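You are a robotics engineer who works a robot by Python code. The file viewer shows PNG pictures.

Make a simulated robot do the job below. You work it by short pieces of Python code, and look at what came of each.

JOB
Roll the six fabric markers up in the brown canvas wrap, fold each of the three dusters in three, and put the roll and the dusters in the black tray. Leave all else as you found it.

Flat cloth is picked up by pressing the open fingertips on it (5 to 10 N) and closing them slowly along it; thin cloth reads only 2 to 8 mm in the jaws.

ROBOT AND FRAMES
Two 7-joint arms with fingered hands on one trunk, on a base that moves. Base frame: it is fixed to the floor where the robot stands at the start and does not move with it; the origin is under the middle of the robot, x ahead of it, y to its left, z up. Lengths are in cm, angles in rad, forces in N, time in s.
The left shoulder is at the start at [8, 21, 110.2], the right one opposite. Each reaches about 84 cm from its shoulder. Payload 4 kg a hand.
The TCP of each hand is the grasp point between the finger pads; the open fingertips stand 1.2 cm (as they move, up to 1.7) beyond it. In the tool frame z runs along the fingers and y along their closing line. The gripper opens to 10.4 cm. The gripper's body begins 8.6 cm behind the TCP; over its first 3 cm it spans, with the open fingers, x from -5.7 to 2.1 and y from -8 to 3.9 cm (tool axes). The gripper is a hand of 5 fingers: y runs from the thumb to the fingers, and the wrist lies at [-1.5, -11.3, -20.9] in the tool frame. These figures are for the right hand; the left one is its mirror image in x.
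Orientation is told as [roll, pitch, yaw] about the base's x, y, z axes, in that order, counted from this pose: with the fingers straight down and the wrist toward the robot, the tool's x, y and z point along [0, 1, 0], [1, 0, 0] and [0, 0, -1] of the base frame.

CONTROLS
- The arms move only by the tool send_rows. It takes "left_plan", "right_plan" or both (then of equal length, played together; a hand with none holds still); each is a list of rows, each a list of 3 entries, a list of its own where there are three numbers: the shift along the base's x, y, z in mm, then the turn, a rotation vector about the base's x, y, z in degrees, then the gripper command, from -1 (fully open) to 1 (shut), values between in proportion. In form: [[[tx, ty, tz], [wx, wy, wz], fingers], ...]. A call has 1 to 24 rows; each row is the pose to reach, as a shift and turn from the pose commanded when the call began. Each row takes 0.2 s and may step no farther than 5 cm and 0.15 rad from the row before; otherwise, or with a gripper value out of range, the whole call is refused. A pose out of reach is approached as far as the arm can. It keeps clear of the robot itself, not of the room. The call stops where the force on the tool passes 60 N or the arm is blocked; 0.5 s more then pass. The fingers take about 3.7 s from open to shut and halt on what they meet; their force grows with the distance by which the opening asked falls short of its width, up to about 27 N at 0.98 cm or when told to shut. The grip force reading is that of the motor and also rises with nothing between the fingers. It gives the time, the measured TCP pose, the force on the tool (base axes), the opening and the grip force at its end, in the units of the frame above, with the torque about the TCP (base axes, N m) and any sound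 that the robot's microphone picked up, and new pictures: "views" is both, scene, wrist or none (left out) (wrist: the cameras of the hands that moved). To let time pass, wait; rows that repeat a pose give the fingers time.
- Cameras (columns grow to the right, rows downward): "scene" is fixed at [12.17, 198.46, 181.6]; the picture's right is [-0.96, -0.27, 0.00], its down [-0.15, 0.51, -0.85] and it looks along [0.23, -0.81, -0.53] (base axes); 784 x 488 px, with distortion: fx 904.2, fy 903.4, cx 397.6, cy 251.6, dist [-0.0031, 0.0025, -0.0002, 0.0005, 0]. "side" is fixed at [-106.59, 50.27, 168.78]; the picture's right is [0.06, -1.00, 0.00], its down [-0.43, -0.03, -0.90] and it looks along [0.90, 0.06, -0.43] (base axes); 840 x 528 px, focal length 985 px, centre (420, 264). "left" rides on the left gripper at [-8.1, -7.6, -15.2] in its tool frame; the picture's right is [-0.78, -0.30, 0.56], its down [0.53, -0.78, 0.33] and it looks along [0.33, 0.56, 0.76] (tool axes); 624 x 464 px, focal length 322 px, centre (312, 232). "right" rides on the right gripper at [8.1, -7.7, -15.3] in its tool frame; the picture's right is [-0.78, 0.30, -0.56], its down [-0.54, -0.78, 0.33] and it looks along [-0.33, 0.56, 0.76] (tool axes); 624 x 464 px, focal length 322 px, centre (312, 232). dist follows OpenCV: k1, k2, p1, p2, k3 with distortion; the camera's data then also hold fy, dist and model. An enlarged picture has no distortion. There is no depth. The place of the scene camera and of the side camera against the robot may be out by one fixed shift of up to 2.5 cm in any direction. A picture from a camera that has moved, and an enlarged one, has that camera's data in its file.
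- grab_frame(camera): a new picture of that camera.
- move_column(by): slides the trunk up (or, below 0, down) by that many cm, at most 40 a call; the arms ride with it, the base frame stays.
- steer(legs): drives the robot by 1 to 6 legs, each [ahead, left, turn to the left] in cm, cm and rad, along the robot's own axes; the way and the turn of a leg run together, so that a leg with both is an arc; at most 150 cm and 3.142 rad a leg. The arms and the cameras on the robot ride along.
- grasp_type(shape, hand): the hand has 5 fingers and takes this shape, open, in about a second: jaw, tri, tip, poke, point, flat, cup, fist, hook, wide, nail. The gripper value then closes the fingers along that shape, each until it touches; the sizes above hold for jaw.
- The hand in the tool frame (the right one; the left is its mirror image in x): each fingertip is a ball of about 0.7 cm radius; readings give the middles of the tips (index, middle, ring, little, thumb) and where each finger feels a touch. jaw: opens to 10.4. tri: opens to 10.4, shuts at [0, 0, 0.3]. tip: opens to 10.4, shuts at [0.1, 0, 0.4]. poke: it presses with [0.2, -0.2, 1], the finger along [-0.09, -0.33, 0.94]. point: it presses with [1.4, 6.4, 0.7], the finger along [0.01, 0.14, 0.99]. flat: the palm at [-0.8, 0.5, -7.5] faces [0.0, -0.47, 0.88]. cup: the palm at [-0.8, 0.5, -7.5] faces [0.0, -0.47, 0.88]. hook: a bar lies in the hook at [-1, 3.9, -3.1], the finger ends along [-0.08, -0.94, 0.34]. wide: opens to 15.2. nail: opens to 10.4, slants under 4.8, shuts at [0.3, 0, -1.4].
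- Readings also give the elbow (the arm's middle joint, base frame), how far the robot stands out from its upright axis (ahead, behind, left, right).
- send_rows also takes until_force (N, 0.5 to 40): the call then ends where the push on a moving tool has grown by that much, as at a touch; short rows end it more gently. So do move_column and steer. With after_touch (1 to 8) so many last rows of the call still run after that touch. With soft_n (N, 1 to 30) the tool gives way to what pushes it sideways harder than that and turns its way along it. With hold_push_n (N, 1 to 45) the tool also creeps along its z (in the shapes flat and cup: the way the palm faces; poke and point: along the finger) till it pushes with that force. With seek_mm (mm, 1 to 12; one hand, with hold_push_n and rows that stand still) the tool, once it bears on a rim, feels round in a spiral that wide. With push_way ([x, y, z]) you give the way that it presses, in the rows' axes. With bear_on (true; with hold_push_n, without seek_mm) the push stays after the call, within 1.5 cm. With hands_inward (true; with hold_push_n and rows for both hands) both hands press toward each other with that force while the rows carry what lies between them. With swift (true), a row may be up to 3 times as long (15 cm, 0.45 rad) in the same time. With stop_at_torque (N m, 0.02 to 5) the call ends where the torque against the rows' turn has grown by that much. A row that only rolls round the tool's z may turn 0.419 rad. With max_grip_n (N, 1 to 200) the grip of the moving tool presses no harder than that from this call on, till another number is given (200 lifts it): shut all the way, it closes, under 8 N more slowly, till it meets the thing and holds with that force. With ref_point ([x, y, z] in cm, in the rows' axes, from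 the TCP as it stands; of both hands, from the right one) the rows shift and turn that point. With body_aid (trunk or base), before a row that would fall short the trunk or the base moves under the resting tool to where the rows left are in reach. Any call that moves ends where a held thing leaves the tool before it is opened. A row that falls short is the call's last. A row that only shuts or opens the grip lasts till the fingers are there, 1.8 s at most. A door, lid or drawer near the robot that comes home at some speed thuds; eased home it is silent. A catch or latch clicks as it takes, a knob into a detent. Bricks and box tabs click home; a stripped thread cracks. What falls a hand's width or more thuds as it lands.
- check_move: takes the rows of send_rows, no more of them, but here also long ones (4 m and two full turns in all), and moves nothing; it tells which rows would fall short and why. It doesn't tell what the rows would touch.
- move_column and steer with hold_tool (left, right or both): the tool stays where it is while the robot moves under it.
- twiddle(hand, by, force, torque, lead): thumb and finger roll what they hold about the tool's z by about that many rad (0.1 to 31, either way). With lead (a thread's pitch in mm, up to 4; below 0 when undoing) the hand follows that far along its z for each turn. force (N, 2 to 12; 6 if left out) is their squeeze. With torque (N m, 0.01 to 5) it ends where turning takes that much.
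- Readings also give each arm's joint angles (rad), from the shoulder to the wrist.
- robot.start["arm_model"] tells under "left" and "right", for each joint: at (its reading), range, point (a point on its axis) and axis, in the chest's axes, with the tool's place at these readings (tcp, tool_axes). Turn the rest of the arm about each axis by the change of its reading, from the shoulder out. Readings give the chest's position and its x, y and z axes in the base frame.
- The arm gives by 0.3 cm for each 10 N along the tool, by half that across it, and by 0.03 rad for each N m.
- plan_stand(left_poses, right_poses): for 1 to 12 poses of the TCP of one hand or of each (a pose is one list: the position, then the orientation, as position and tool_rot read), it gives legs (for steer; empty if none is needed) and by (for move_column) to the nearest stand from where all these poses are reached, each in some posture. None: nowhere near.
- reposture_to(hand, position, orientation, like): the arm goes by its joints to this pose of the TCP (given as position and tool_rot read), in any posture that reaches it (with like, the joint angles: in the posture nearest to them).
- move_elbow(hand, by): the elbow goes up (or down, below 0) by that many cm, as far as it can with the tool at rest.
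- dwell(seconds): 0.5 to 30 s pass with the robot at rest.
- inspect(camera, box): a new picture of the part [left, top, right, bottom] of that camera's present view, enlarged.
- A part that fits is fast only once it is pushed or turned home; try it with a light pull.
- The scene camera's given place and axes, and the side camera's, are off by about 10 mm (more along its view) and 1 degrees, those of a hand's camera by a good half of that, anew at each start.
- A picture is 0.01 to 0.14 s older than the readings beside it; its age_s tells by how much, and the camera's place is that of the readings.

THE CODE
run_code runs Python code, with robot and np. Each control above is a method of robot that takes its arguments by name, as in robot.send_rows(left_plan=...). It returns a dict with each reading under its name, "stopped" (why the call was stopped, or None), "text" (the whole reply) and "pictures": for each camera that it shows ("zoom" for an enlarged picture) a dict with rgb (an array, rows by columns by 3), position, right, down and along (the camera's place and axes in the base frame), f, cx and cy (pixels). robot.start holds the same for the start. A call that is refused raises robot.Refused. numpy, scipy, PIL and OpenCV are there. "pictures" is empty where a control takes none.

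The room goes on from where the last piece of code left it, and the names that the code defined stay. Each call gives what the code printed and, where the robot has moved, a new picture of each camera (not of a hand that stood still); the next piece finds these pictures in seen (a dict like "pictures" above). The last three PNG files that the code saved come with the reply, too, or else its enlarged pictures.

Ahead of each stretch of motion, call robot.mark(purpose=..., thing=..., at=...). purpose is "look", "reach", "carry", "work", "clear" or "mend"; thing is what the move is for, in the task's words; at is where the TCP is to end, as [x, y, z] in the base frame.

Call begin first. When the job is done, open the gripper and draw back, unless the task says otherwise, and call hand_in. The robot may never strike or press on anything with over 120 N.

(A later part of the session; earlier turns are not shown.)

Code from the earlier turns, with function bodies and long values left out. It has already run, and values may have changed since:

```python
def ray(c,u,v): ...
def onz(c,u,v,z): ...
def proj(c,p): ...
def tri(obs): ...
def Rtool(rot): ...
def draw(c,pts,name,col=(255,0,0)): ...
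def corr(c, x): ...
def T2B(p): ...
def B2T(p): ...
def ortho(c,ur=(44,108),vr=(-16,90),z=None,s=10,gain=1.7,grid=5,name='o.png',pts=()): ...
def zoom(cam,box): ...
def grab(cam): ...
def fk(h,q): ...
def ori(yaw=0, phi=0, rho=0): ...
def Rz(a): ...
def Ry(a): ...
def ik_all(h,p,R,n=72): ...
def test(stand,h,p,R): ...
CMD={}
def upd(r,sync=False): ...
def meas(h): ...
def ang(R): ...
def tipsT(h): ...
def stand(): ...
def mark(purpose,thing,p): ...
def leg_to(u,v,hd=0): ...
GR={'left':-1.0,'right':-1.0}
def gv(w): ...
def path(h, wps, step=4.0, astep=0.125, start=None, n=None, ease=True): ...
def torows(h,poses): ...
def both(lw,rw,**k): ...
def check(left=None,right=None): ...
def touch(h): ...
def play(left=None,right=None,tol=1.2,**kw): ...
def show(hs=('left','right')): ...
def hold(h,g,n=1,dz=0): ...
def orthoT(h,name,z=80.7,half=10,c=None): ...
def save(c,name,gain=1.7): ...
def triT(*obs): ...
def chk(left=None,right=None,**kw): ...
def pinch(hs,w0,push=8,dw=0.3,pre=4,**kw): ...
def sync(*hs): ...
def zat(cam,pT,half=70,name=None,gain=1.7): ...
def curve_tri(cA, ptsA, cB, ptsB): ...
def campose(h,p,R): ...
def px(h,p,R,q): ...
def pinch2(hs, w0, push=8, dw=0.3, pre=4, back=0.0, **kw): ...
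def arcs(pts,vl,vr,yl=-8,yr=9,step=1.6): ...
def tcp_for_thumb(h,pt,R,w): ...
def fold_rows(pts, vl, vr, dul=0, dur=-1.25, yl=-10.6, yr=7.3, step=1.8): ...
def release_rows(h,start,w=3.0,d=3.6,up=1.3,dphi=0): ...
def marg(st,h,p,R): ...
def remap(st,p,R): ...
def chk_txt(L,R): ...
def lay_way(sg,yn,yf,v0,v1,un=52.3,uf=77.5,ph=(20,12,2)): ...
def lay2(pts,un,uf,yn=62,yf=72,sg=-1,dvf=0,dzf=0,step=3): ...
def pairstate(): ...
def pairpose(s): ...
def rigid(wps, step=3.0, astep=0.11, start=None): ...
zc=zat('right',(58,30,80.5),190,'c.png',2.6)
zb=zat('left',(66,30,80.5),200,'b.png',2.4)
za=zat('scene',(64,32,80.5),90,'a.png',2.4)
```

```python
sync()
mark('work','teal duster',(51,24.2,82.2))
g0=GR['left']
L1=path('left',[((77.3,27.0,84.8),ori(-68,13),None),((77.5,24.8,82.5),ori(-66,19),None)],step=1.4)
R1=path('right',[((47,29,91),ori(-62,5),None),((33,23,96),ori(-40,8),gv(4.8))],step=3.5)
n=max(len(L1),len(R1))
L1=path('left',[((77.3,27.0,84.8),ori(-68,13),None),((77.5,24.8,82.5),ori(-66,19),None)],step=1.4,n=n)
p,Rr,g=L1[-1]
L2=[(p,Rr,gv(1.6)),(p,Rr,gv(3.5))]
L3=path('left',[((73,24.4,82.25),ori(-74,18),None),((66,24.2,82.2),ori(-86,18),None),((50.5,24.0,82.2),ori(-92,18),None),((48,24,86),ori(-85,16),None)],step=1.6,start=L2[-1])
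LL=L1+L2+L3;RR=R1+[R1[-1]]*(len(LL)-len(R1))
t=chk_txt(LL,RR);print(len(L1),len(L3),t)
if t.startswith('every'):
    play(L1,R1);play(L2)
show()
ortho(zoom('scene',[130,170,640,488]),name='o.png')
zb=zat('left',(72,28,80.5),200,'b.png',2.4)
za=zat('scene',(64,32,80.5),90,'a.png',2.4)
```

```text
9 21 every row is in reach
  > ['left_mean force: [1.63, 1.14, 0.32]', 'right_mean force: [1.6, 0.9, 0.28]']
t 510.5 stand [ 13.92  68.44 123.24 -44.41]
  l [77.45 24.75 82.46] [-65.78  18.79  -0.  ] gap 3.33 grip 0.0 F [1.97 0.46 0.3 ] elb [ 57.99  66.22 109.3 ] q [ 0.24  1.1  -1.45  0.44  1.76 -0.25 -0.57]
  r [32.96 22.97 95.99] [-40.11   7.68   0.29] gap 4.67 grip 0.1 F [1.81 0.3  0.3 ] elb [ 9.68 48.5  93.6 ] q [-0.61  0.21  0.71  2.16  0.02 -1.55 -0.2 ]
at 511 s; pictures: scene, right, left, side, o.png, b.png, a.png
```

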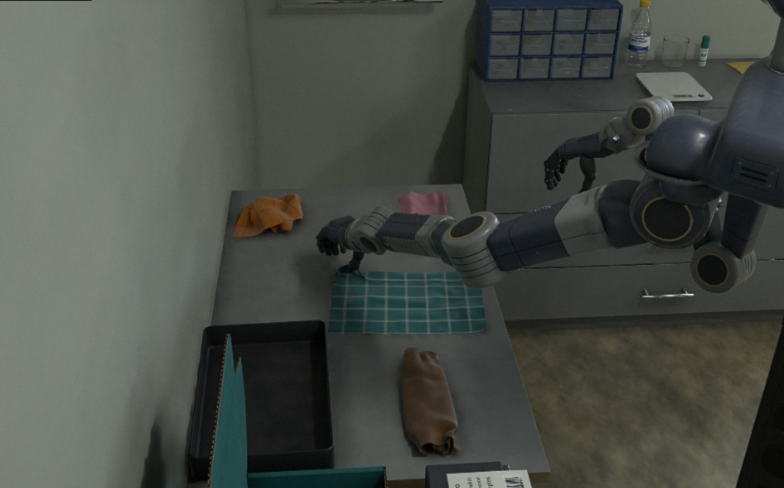

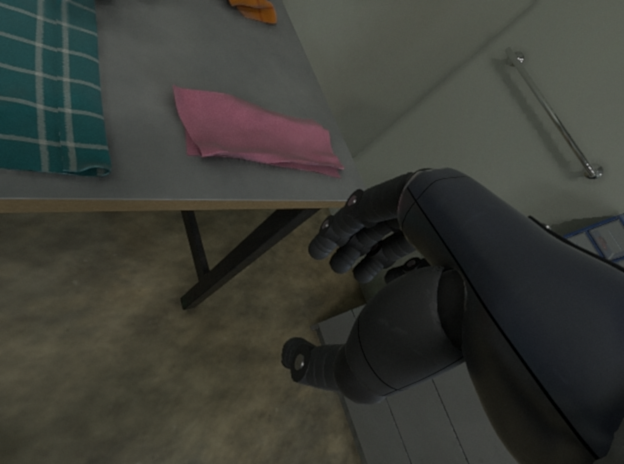

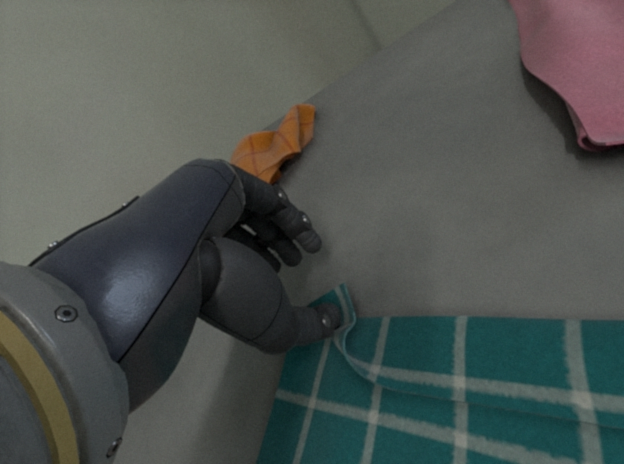

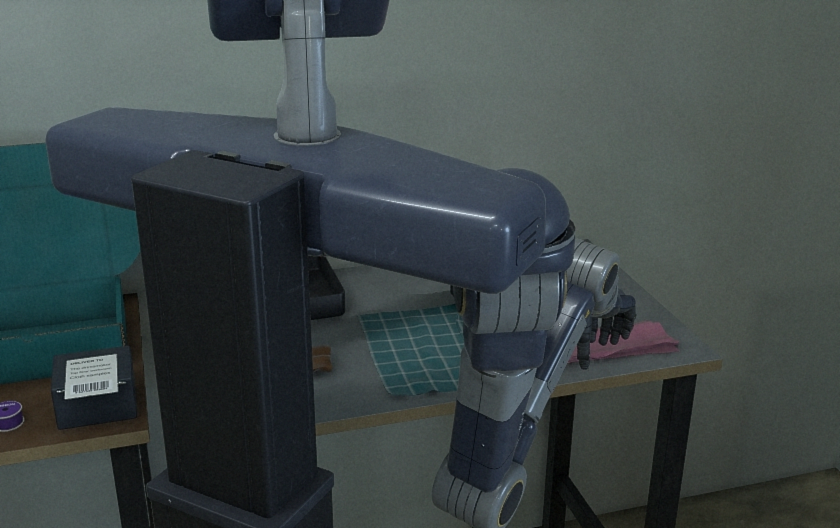

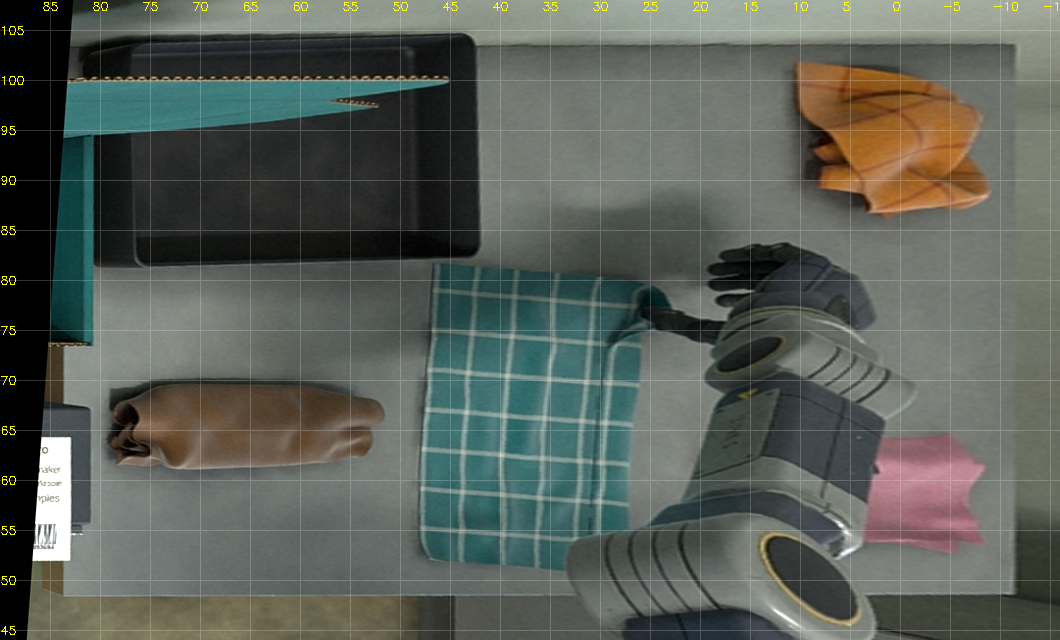

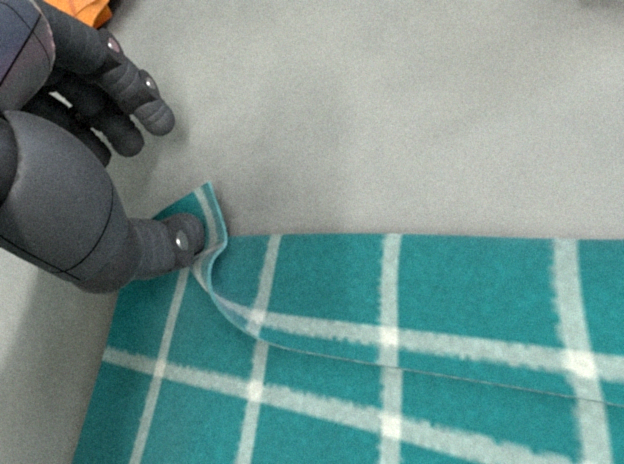

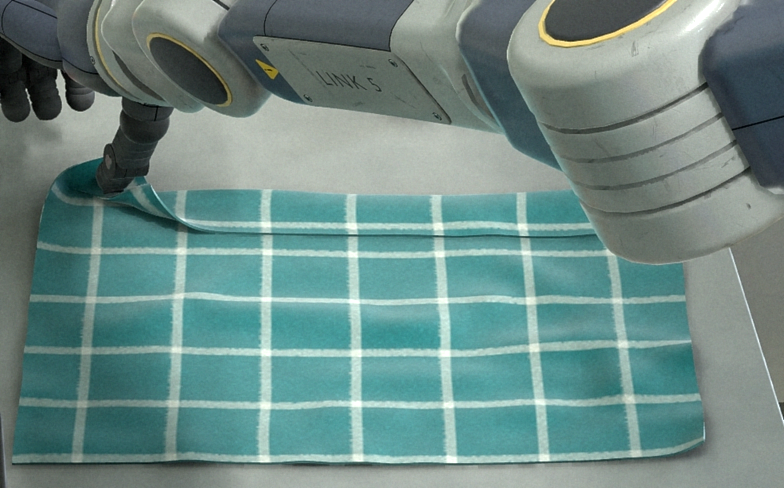

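```python
sync()
print(tipsT('left'))
def thumbway(h,pts,w=3.5,step=1.3,start=None):
    return path(h,[(tcp_for_thumb(h,p,ori(y,f),w),ori(y,f),None) for p,y,f in pts],step=step,start=start)
for y1,y2 in [(-90,-105),(-84,-98),(-78,-90)]:
    L=thumbway('left',[((73.5,25.6,81.2),y1,18),((67.5,25.6,81.15),y2,18)])
    t=chk_txt(L,hold('right',GR['right'],len(L)));print(y1,len(L),t[:150])
    if t.startswith('every'):
        play(L);break
show(['left']);print(tipsT('left'))
zb=zat('left',(68,27,80.5),200,'b.png',2.4)
za=zat('scene',(64,32,80.5),100,'a.png',2.4)
zc=zat('right',(62,27,80.5),120,'c.png',2.4)
```

```text
[[77.85 22.2  82.86]
 [79.48 22.99 82.79]
 [80.87 23.73 83.19]
 [82.21 24.63 84.42]
 [76.57 26.89 81.36]]
-90 10 left hand would fall short: row 4, 5 (row 4: joint 4 at its end (1 is at the shoulder); short by 0.4 cm and 0.052 rad; another posture of the arm reac
-84 10 every row is in reach
t 513.5 stand [ 13.92  68.44 123.16 -44.41]
  l [67.24 23.33 82.28] [-97.98  18.22   0.  ] gap 3.33 grip 0.0 F [ 0.73 -0.05 -0.3 ] elb [ 56.25  65.26 107.4 ] q [ 0.18  1.04 -1.15  0.4   2.   -0.7  -1.36]
[[66.22 20.95 82.65]
 [68.02 20.75 82.59]
 [69.59 20.64 82.99]
 [71.2  20.68 84.22]
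 [67.57 25.6  81.19]]
at 514 s; pictures: scene, left, side, b.png, a.png, c.png
```

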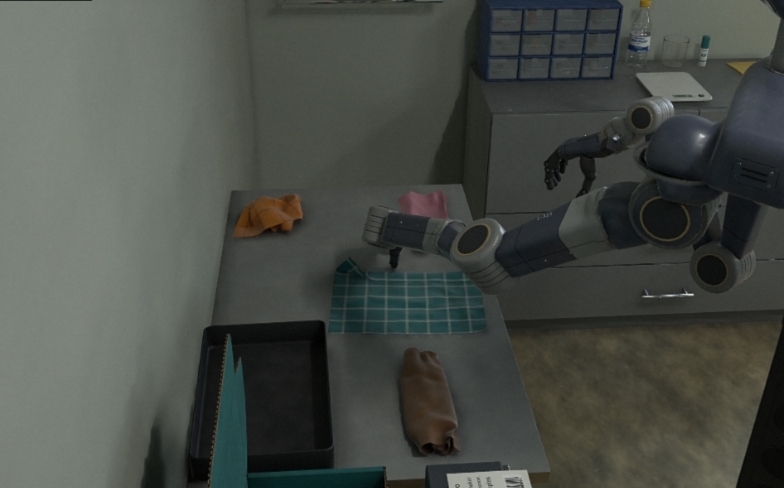

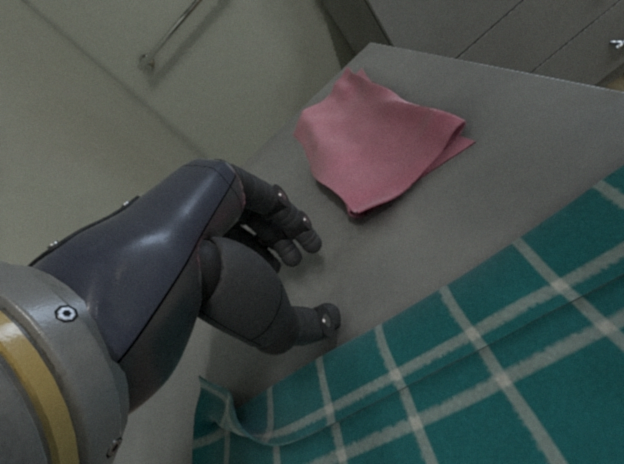

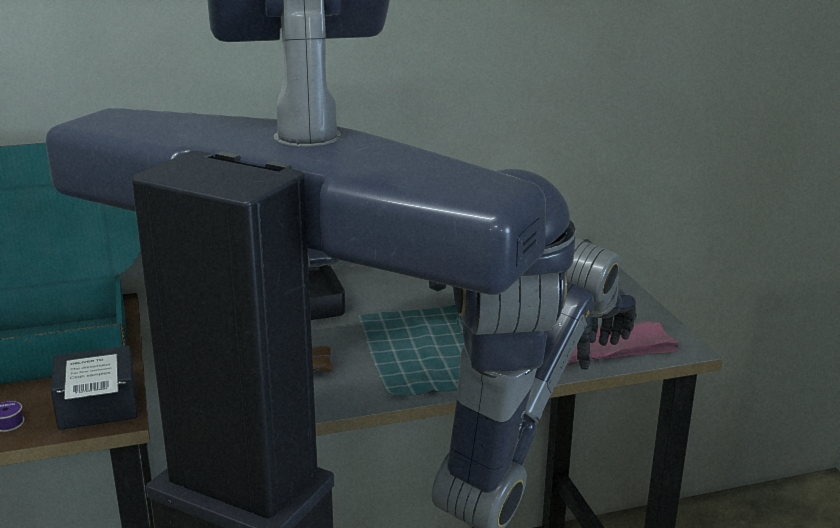

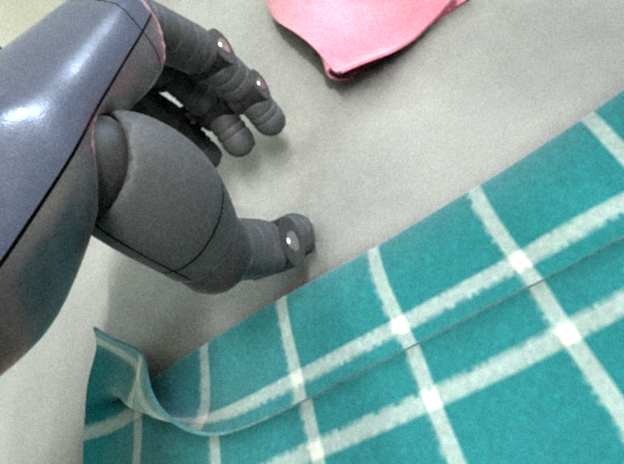

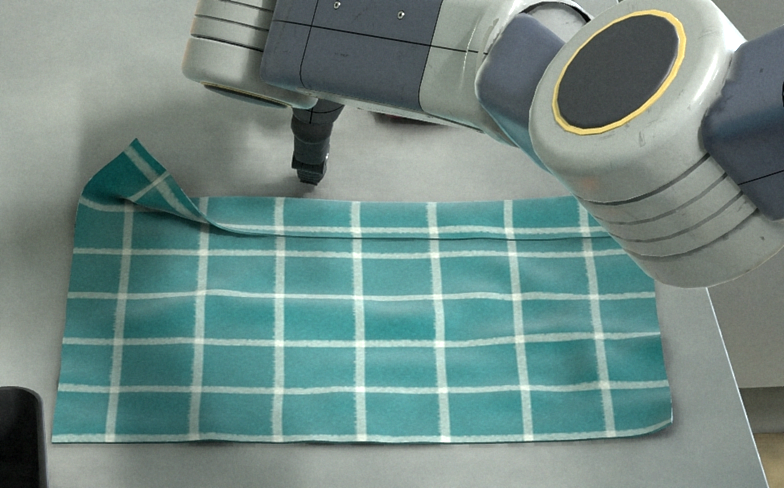

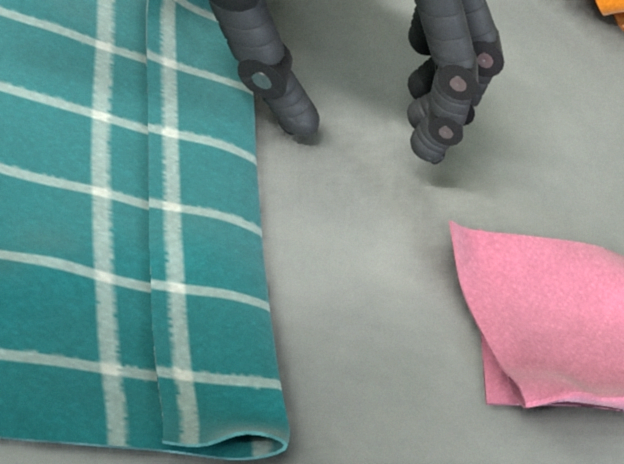

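```python
sync()
mark('mend','teal duster',(58,45,90))
L=path('left',[((65.5,26,87),ori(-88,15),gv(5)),((54,43,91),ori(-58,6),gv(9.5))],step=4)
R=path('right',[((34.5,26,92),ori(-38,4),gv(10))],step=4,n=len(L))
ok=chk(L,R);print(ok)
if ok:
    play(L,R)
    upd(robot.steer(legs=[leg_to(12,37,0)]),True)
show()
ortho(zoom('scene',[130,170,640,488]),name='o.png')
save(grab('left'),'b.png',2.2);save(grab('right'),'c.png',2.2)
```

```text
True
t 518.9 stand [ 11.52  36.69 123.13  -0.23]
  l [58.26 46.35 90.98] [-14.27   6.19   0.  ] gap 9.18 grip 0.0 F [ 1.7   0.87 -2.2 ] elb [ 34.45  78.78 107.4 ] q [ 0.89  1.   -1.76  1.99  0.37 -1.19  0.99]
  r [55.93 20.62 92.05] [ 5.84  4.3  -0.11] gap 9.64 grip 0.1 F [-0.29 -1.38 -0.8 ] elb [19.68 17.66 93.1 ] q [-0.7   0.1   0.65  2.11 -0.01 -1.47 -0.08]
at 519 s; pictures: scene, right, left, side, o.png, b.png, c.png
```

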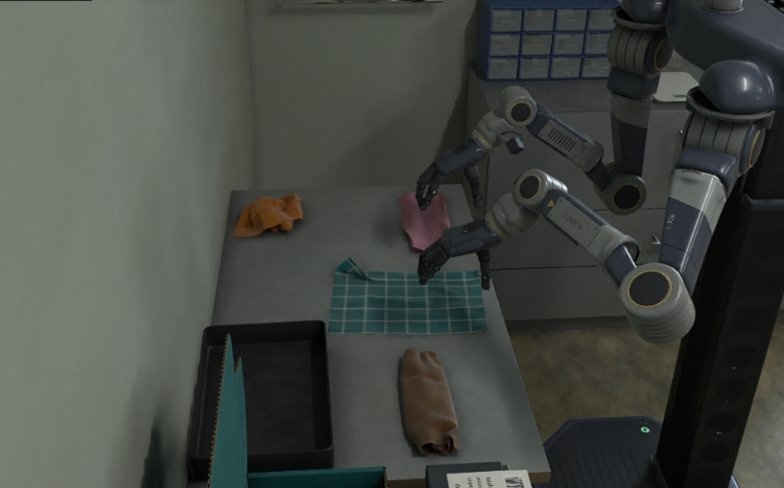

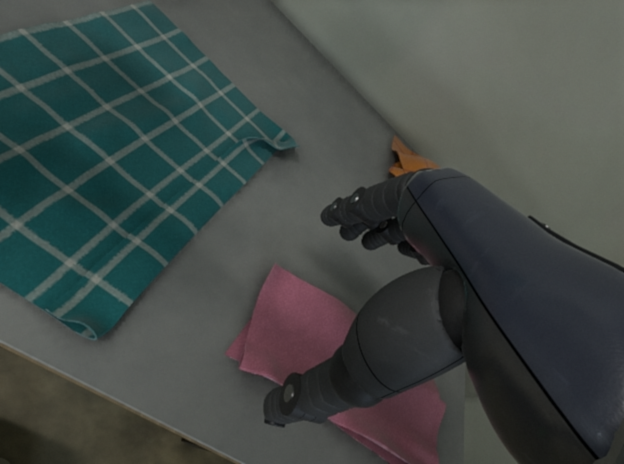

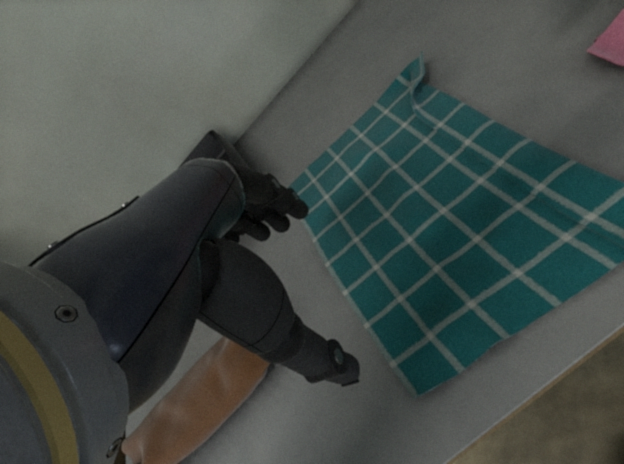

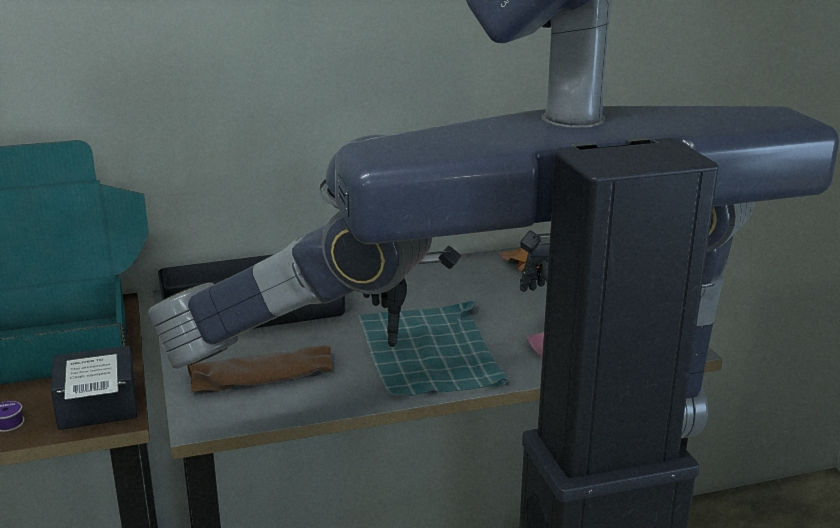

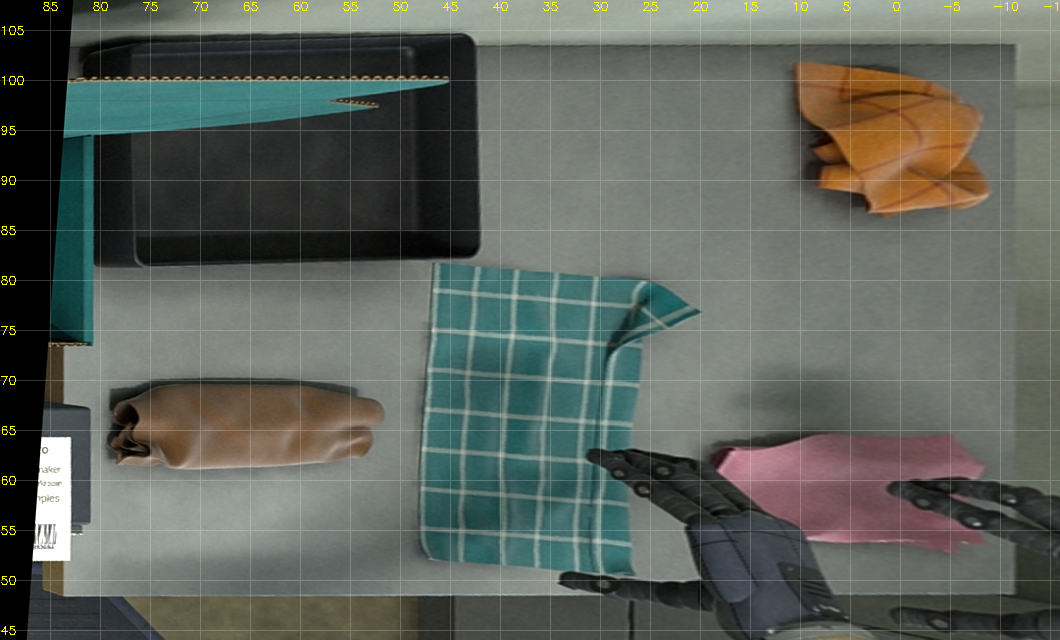

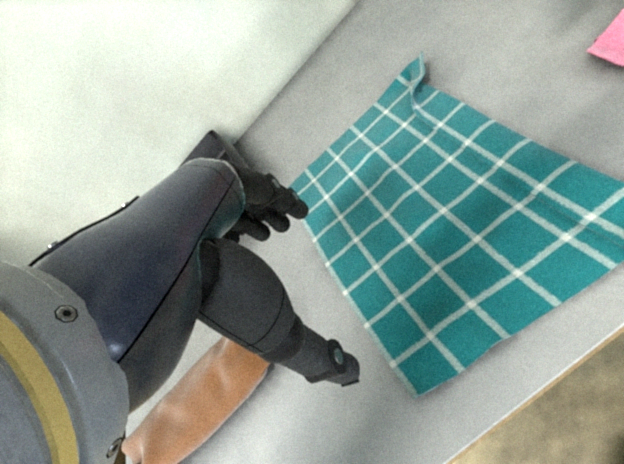

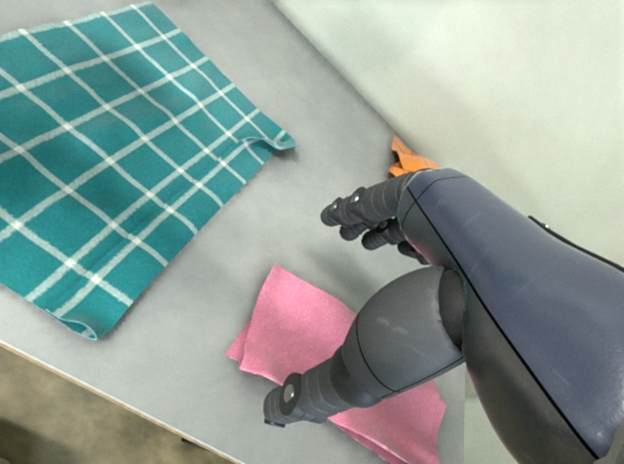

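```python
sync()
mark('reach','teal duster',(60.8,29.5,81.7))
L,R=both([((61,45,85.5),ori(-48,2),gv(4)),((61.5,44.3,81.45),ori(-55,0.7),gv(4))],[((60,28.5,86),ori(0,2),gv(10)),((60.8,29.5,82.6),ori(-3,0.3),gv(10))],step=2.5)
R2=path('right',[((60.8,29.4,81.72),None,None),((60.8,24.0,81.72),None,None),((60.8,23.3,84.5),None,None)],step=0.9,start=R[-1],ease=False)
t=chk_txt(L+[L[-1]]*len(R2),R+R2);print(len(L),len(R2),t)
if t.startswith('every'):
    play(L,R)
    play(hold('left',gv(4),3),hold_push_n=4,bear_on=True)
    show();print(tipsT('right'))
    mark('work','teal duster',R2[-1][0])
    play(None,R2)
show()
ortho(zoom('scene',[130,170,640,488]),name='o.png')
save(grab('left'),'b.png',2.2);save(grab('right'),'c.png',2.2)
```

```text
8 11 every row is in reach
  > ['left_mean force: [-0.26, 2.5, 2.18]', 'right_mean force: [1.22, -1.9, 0.82]']
t 521.6 stand [ 11.52  36.67 123.13  -0.23]
  l [61.57 44.19 81.29] [-55.07   0.92   0.17] gap 3.91 grip 0.1 F [1.01 2.5  4.6 ] elb [ 40.09  77.59 113.1 ] q [ 0.71  1.21 -1.96  1.46  1.28 -0.51 -0.11]
  r [60.77 29.37 82.57] [-2.81  0.29 -0.23] gap 9.64 grip 0.1 F [ 1.03 -1.86  0.4 ] elb [21.96 20.13 93.5 ] q [-0.84  0.22  0.51  1.65 -0.34 -1.23  0.36]
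[[66.48 29.69 82.28]
 [66.43 28.   82.16]
 [66.45 26.28 82.62]
 [66.09 24.83 84.43]
 [55.02 29.64 82.34]]
t 524.4 stand [ 11.52  36.67 123.11  -0.23]
  l [61.56 44.21 81.22] [-55.07   0.69   0.11] gap 4.09 grip 0.0 F [1.63 3.03 3.4 ] elb [ 40.09  77.59 113.1 ] q [ 0.71  1.21 -1.96  1.46  1.28 -0.52 -0.1 ]
  r [60.85 23.19 84.48] [-2.81  0.29 -0.23] gap 9.64 grip 0.1 F [ 0.79  0.14 -2.1 ] elb [21.75 19.25 93.3 ] q [-0.72  0.19  0.57  1.76 -0.22 -1.27  0.16]
at 525 s; pictures: scene, right, left, side, o.png, b.png, c.png
```

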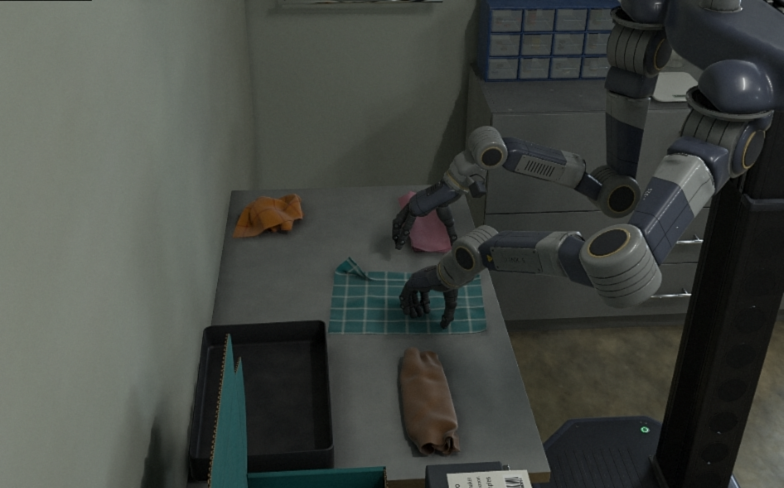

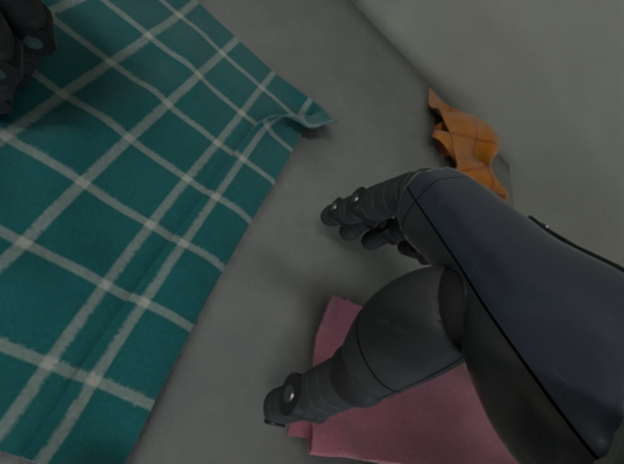

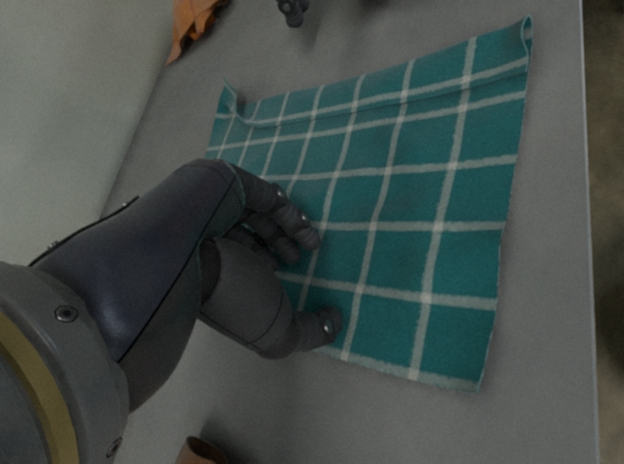

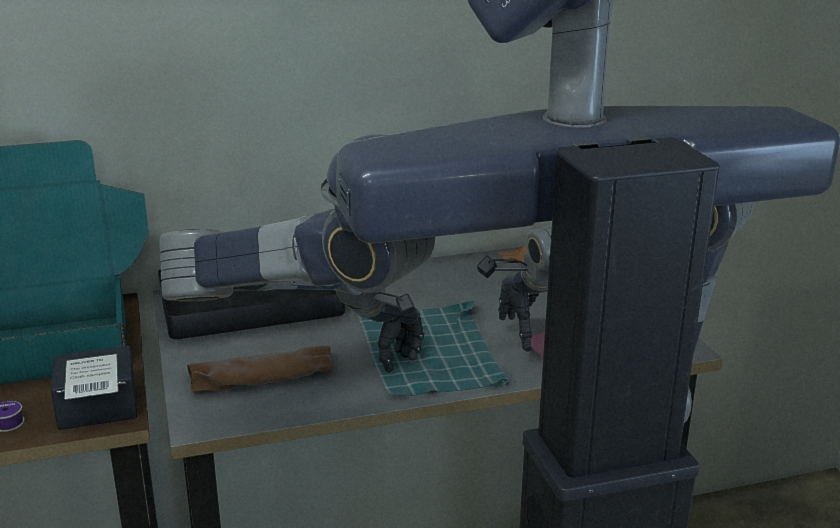

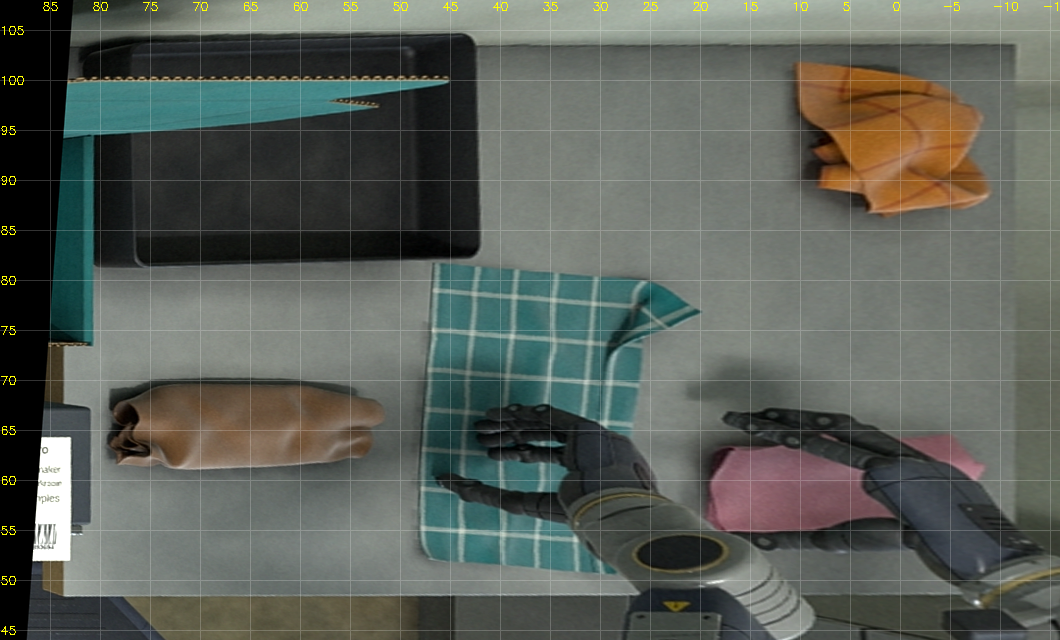

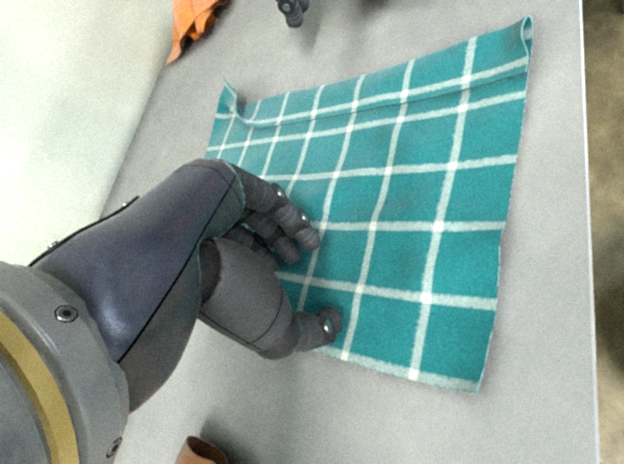

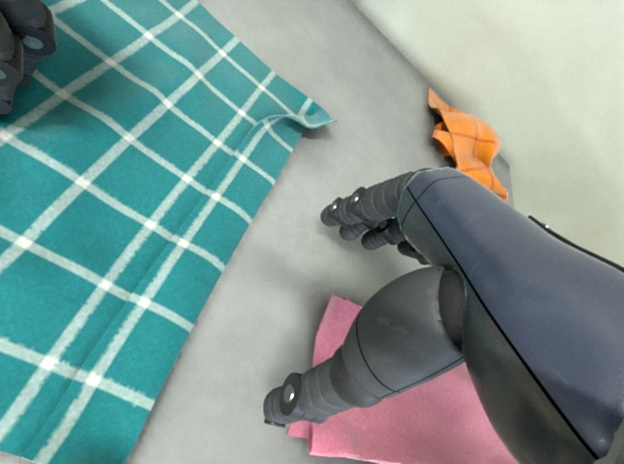

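```python
sync('right')
mark('mend','teal duster',(60.8,24,81.3))
R=path('right',[((60.8,28.6,83.4),None,None),((60.8,29.6,81.6),ori(-3,-0.3),None)],step=2.0)
play(None,R)
p,Rr=CMD['right']
R=[(p,Rr,GR['right'])]*3+[(p+[0,-0.6*k,0],Rr,GR['right']) for k in range(1,8)]
play(None,R,hold_push_n=3.5)
show()
ortho(zoom('scene',[130,170,640,488]),name='o.png')
zat('left',(62,28,80.5),200,'b.png',2.4);save(grab('right'),'c.png',2.2)
```

```text
t 528.7 stand [ 11.52  36.67 123.12  -0.23]
  l [61.56 44.14 81.28] [-55.07   0.69   0.11] gap 3.93 grip 0.0 F [1.72 1.82 4.2 ] elb [ 40.09  77.59 113.1 ] q [ 0.71  1.21 -1.96  1.46  1.28 -0.52 -0.1 ]
  r [60.76 25.33 81.18] [-3.1  -0.    0.11] gap 9.64 grip 0.0 F [1.43 0.44 3.  ] elb [21.   18.67 93.2 ] q [-0.75  0.16  0.52  1.67 -0.25 -1.18  0.28]
    touch [None, [-0.89, 6.02, 1.05], None, None, None]
at 529 s; pictures: scene, right, side, o.png, b.png, c.png
```

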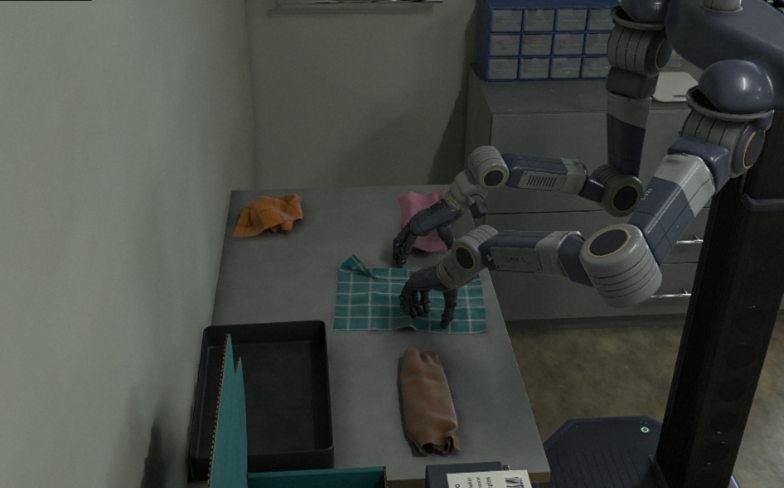

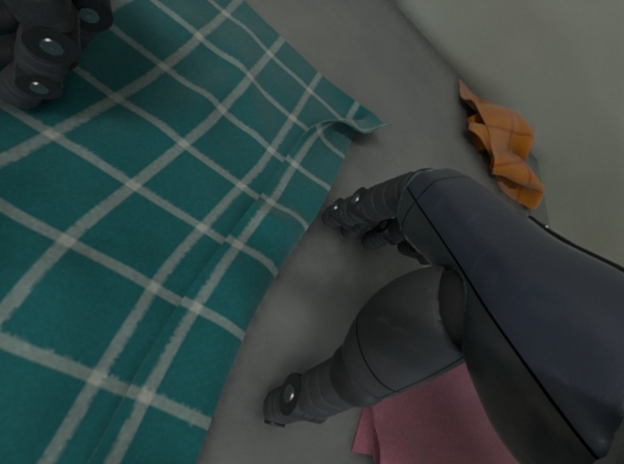

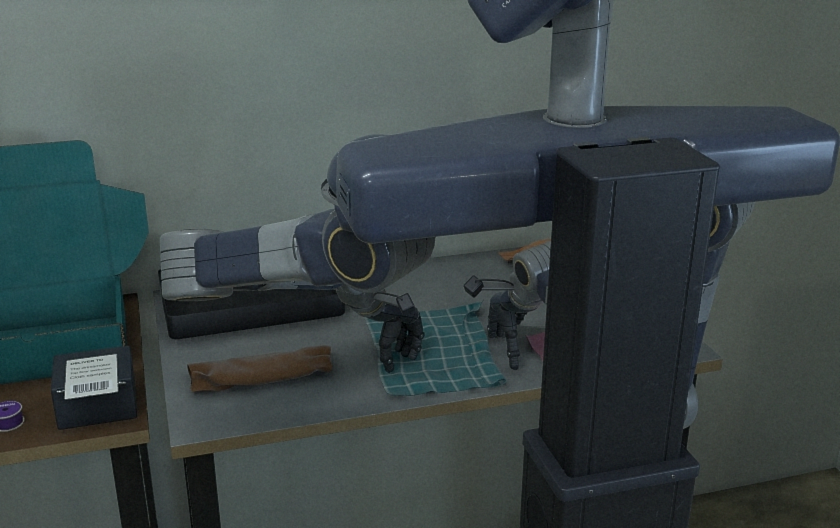

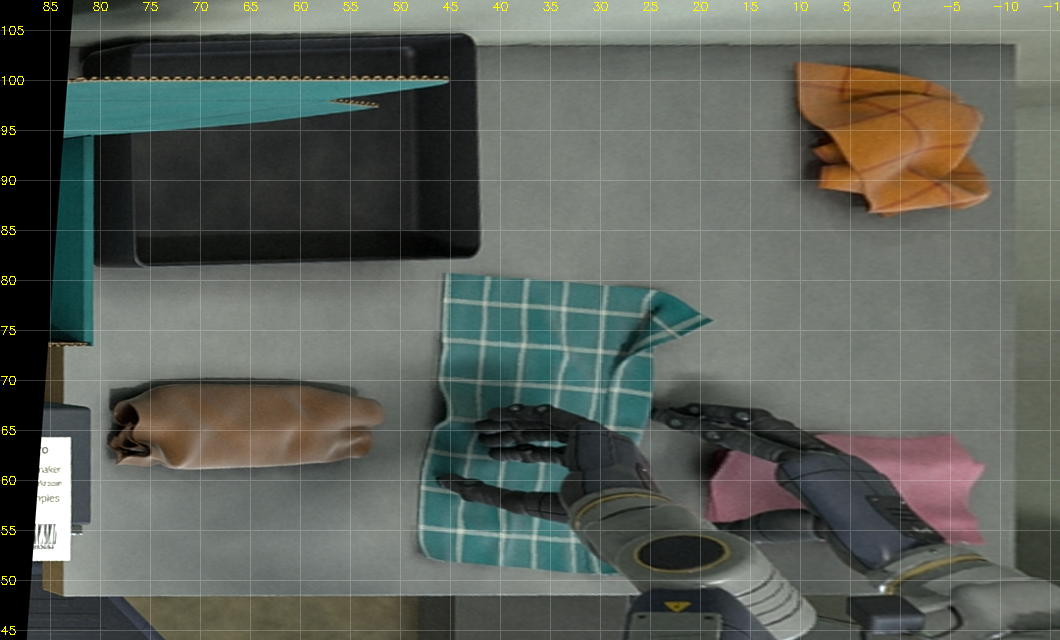

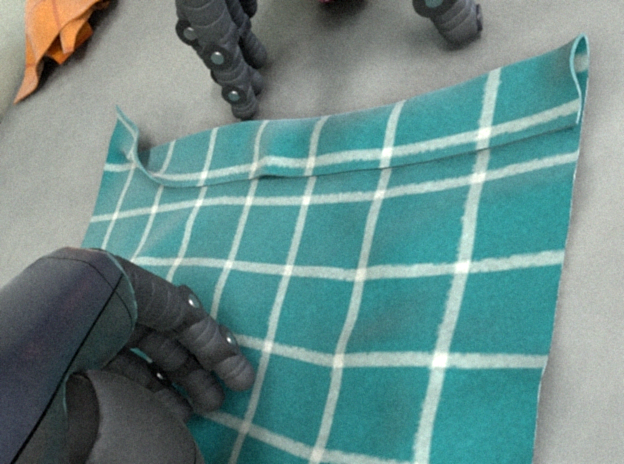

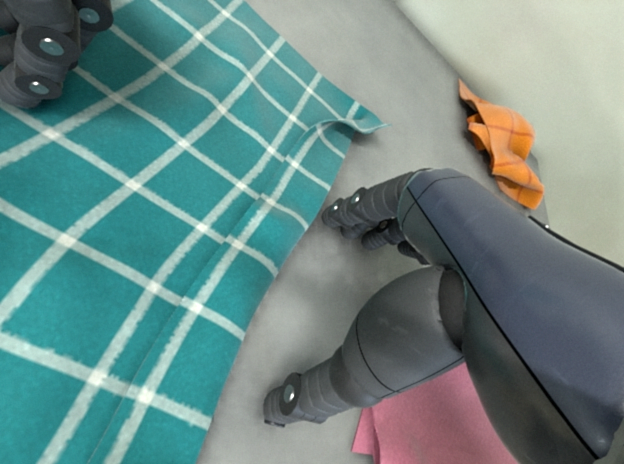

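```python
zb=zat('left',(70,27,80.5),110,'b.png',2.4)
zc=zat('right',(71,27,80.5),110,'c.png',2.4)
za=zat('scene',(72,28,80.5),50,'a.png',2.4)
```

```text
at 529 s; pictures: b.png, c.png, a.png
```

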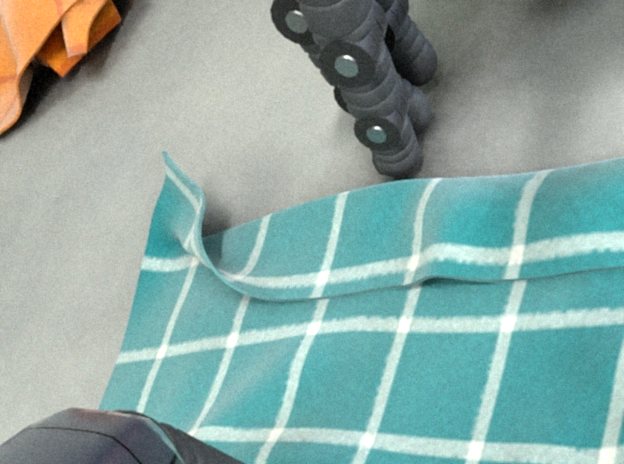

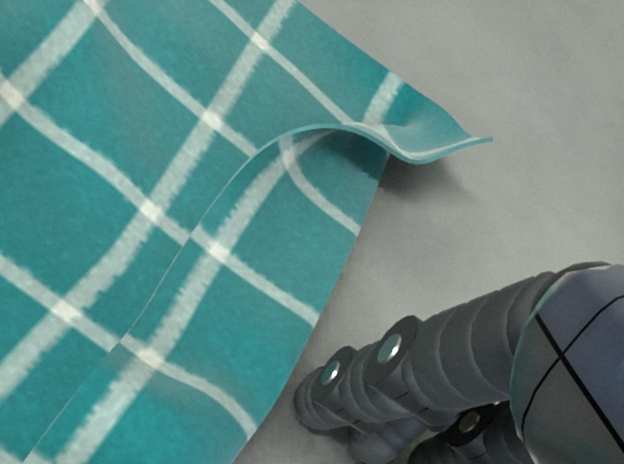

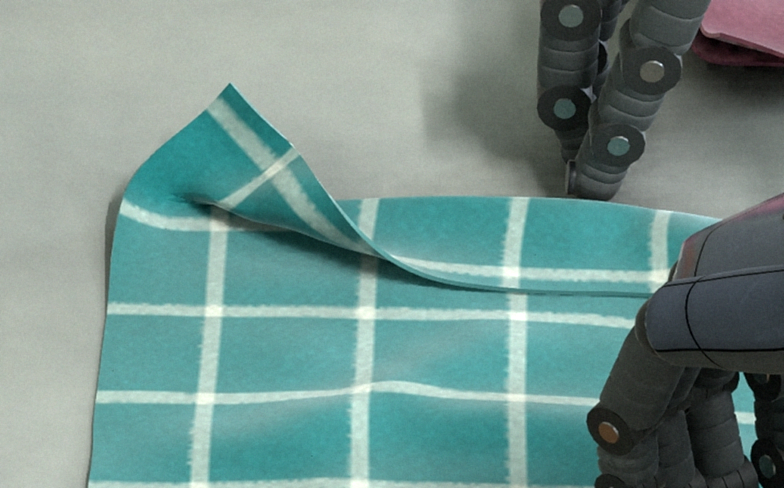

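```python
print('E',triT((zb,164,152),(zc,493,139),(za,230,83)))
print('edge s1',triT((zb,205,215),(zc,425,163),(za,297,150)))
print('edge s2',triT((zb,225,280),(zc,284,137),(za,372,248)))
print('edge s3',triT((zb,318,298),(zc,192,231),(za,511,292)))
print('edge s4',triT((zb,411,285),(zc,121,340),(za,662,297)))
print('fold s2',triT((zb,268,215),(zc,358,232),(za,372,198)))
print('fold s3',triT((zb,343,193),(zc,316,322),(za,520,198)))
print('fold s4',triT((zb,435,178),(zc,250,436),(za,662,210)))
print('body s2',triT((zb,232,340),(zc,212,121),(za,366,314)))
print('body s1',triT((zb,161,353),(zc,260,41),(za,214,312)))
print('body s3',triT((zb,315,327),(zc,151,210),(za,518,316)))
show()
```

```text
E (array([75.97, 23.7 , 82.95]), [0.15, 0.25, 0.11])
edge s1 (array([74.44, 25.38, 81.8 ]), [0.37, 0.23, 0.18])
edge s2 (array([72.6 , 28.84, 81.21]), [0.2, 0.14, 0.07])
edge s3 (array([69.05, 29.74, 80.25]), [0.15, 0.13, 0.06])
edge s4 (array([65.24, 30.23, 80.29]), [0.13, 0.07, 0.07])
fold s2 (array([72.36, 25.64, 80.52]), [0.15, 0.22, 0.09])
fold s3 (array([68.55, 26.2 , 80.77]), [0.16, 0.19, 0.06])
fold s4 (array([64.86, 26.83, 80.66]), [0.19, 0.24, 0.08])
body s2 (array([72.81, 30.38, 80.11]), [0.17, 0.2, 0.05])
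body s1 (array([76.68, 30.11, 80.12]), [0.15, 0.22, 0.07])
body s3 (array([68.94, 30.78, 80.17]), [0.13, 0.14, 0.06])
t 528.7 stand [ 11.52  36.67 123.12  -0.23]
  l [61.56 44.14 81.28] [-55.07   0.69   0.11] gap 3.93 grip 0.0 F [1.72 1.82 4.2 ] elb [ 40.09  77.59 113.1 ] q [ 0.71  1.21 -1.96  1.46  1.28 -0.52 -0.1 ]
  r [60.76 25.33 81.18] [-3.1  -0.    0.11] gap 9.64 grip 0.0 F [1.43 0.44 3.  ] elb [21.   18.67 93.2 ] q [-0.75  0.16  0.52  1.67 -0.25 -1.18  0.28]
    touch [None, [-0.89, 6.02, 1.05], None, None, None]
at 529 s; pictures: none, as the robot has not moved
```

```python
sync('right')
mark('reach','teal duster',(76.1,24.7,82.2))
R=path('right',[((61.5,24.5,84.5),ori(3,3),gv(8)),((72,22.5,87.5),ori(50,16),gv(3.6)),((75.8,24.3,85),ori(60,18),gv(3.4)),((76.1,24.7,82.2),ori(60,18),gv(3.2))],step=2.6)
ok=chk(None,R);print(ok,len(R))
if ok:play(None,R)
show();print(tipsT('right'))
zb=zat('left',(75,25,81.5),90,'b.png',2.4)
zc=zat('right',(76,24.5,81.5),90,'c.png',2.4)
za=zat('scene',(75,26,81.5),45,'a.png',2.4)
```

```text
True 13
t 531.9 stand [ 11.52  36.67 123.12  -0.23]
  l [61.57 44.17 81.28] [-55.01   0.69   0.11] gap 3.93 grip 0.1 F [1.23 2.21 4.9 ] elb [ 39.99  77.63 113.1 ] q [ 0.72  1.21 -1.96  1.47  1.28 -0.52 -0.1 ]
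  r [76.15 24.71 82.09] [59.52 17.7   0.4 ] gap 3.33 grip 0.0 F [ 0.41 -0.04  1.1 ] elb [ 39.89  17.68 101.2 ] q [-0.05  0.81  0.51  0.67  0.6  -1.28 -1.54]
[[76.76 26.95 82.4 ]
 [78.35 26.27 82.47]
 [79.6  25.34 82.89]
 [80.95 24.33 84.  ]
 [75.07 22.83 81.07]]
at 532 s; pictures: scene, right, side, b.png, c.png, a.png
```

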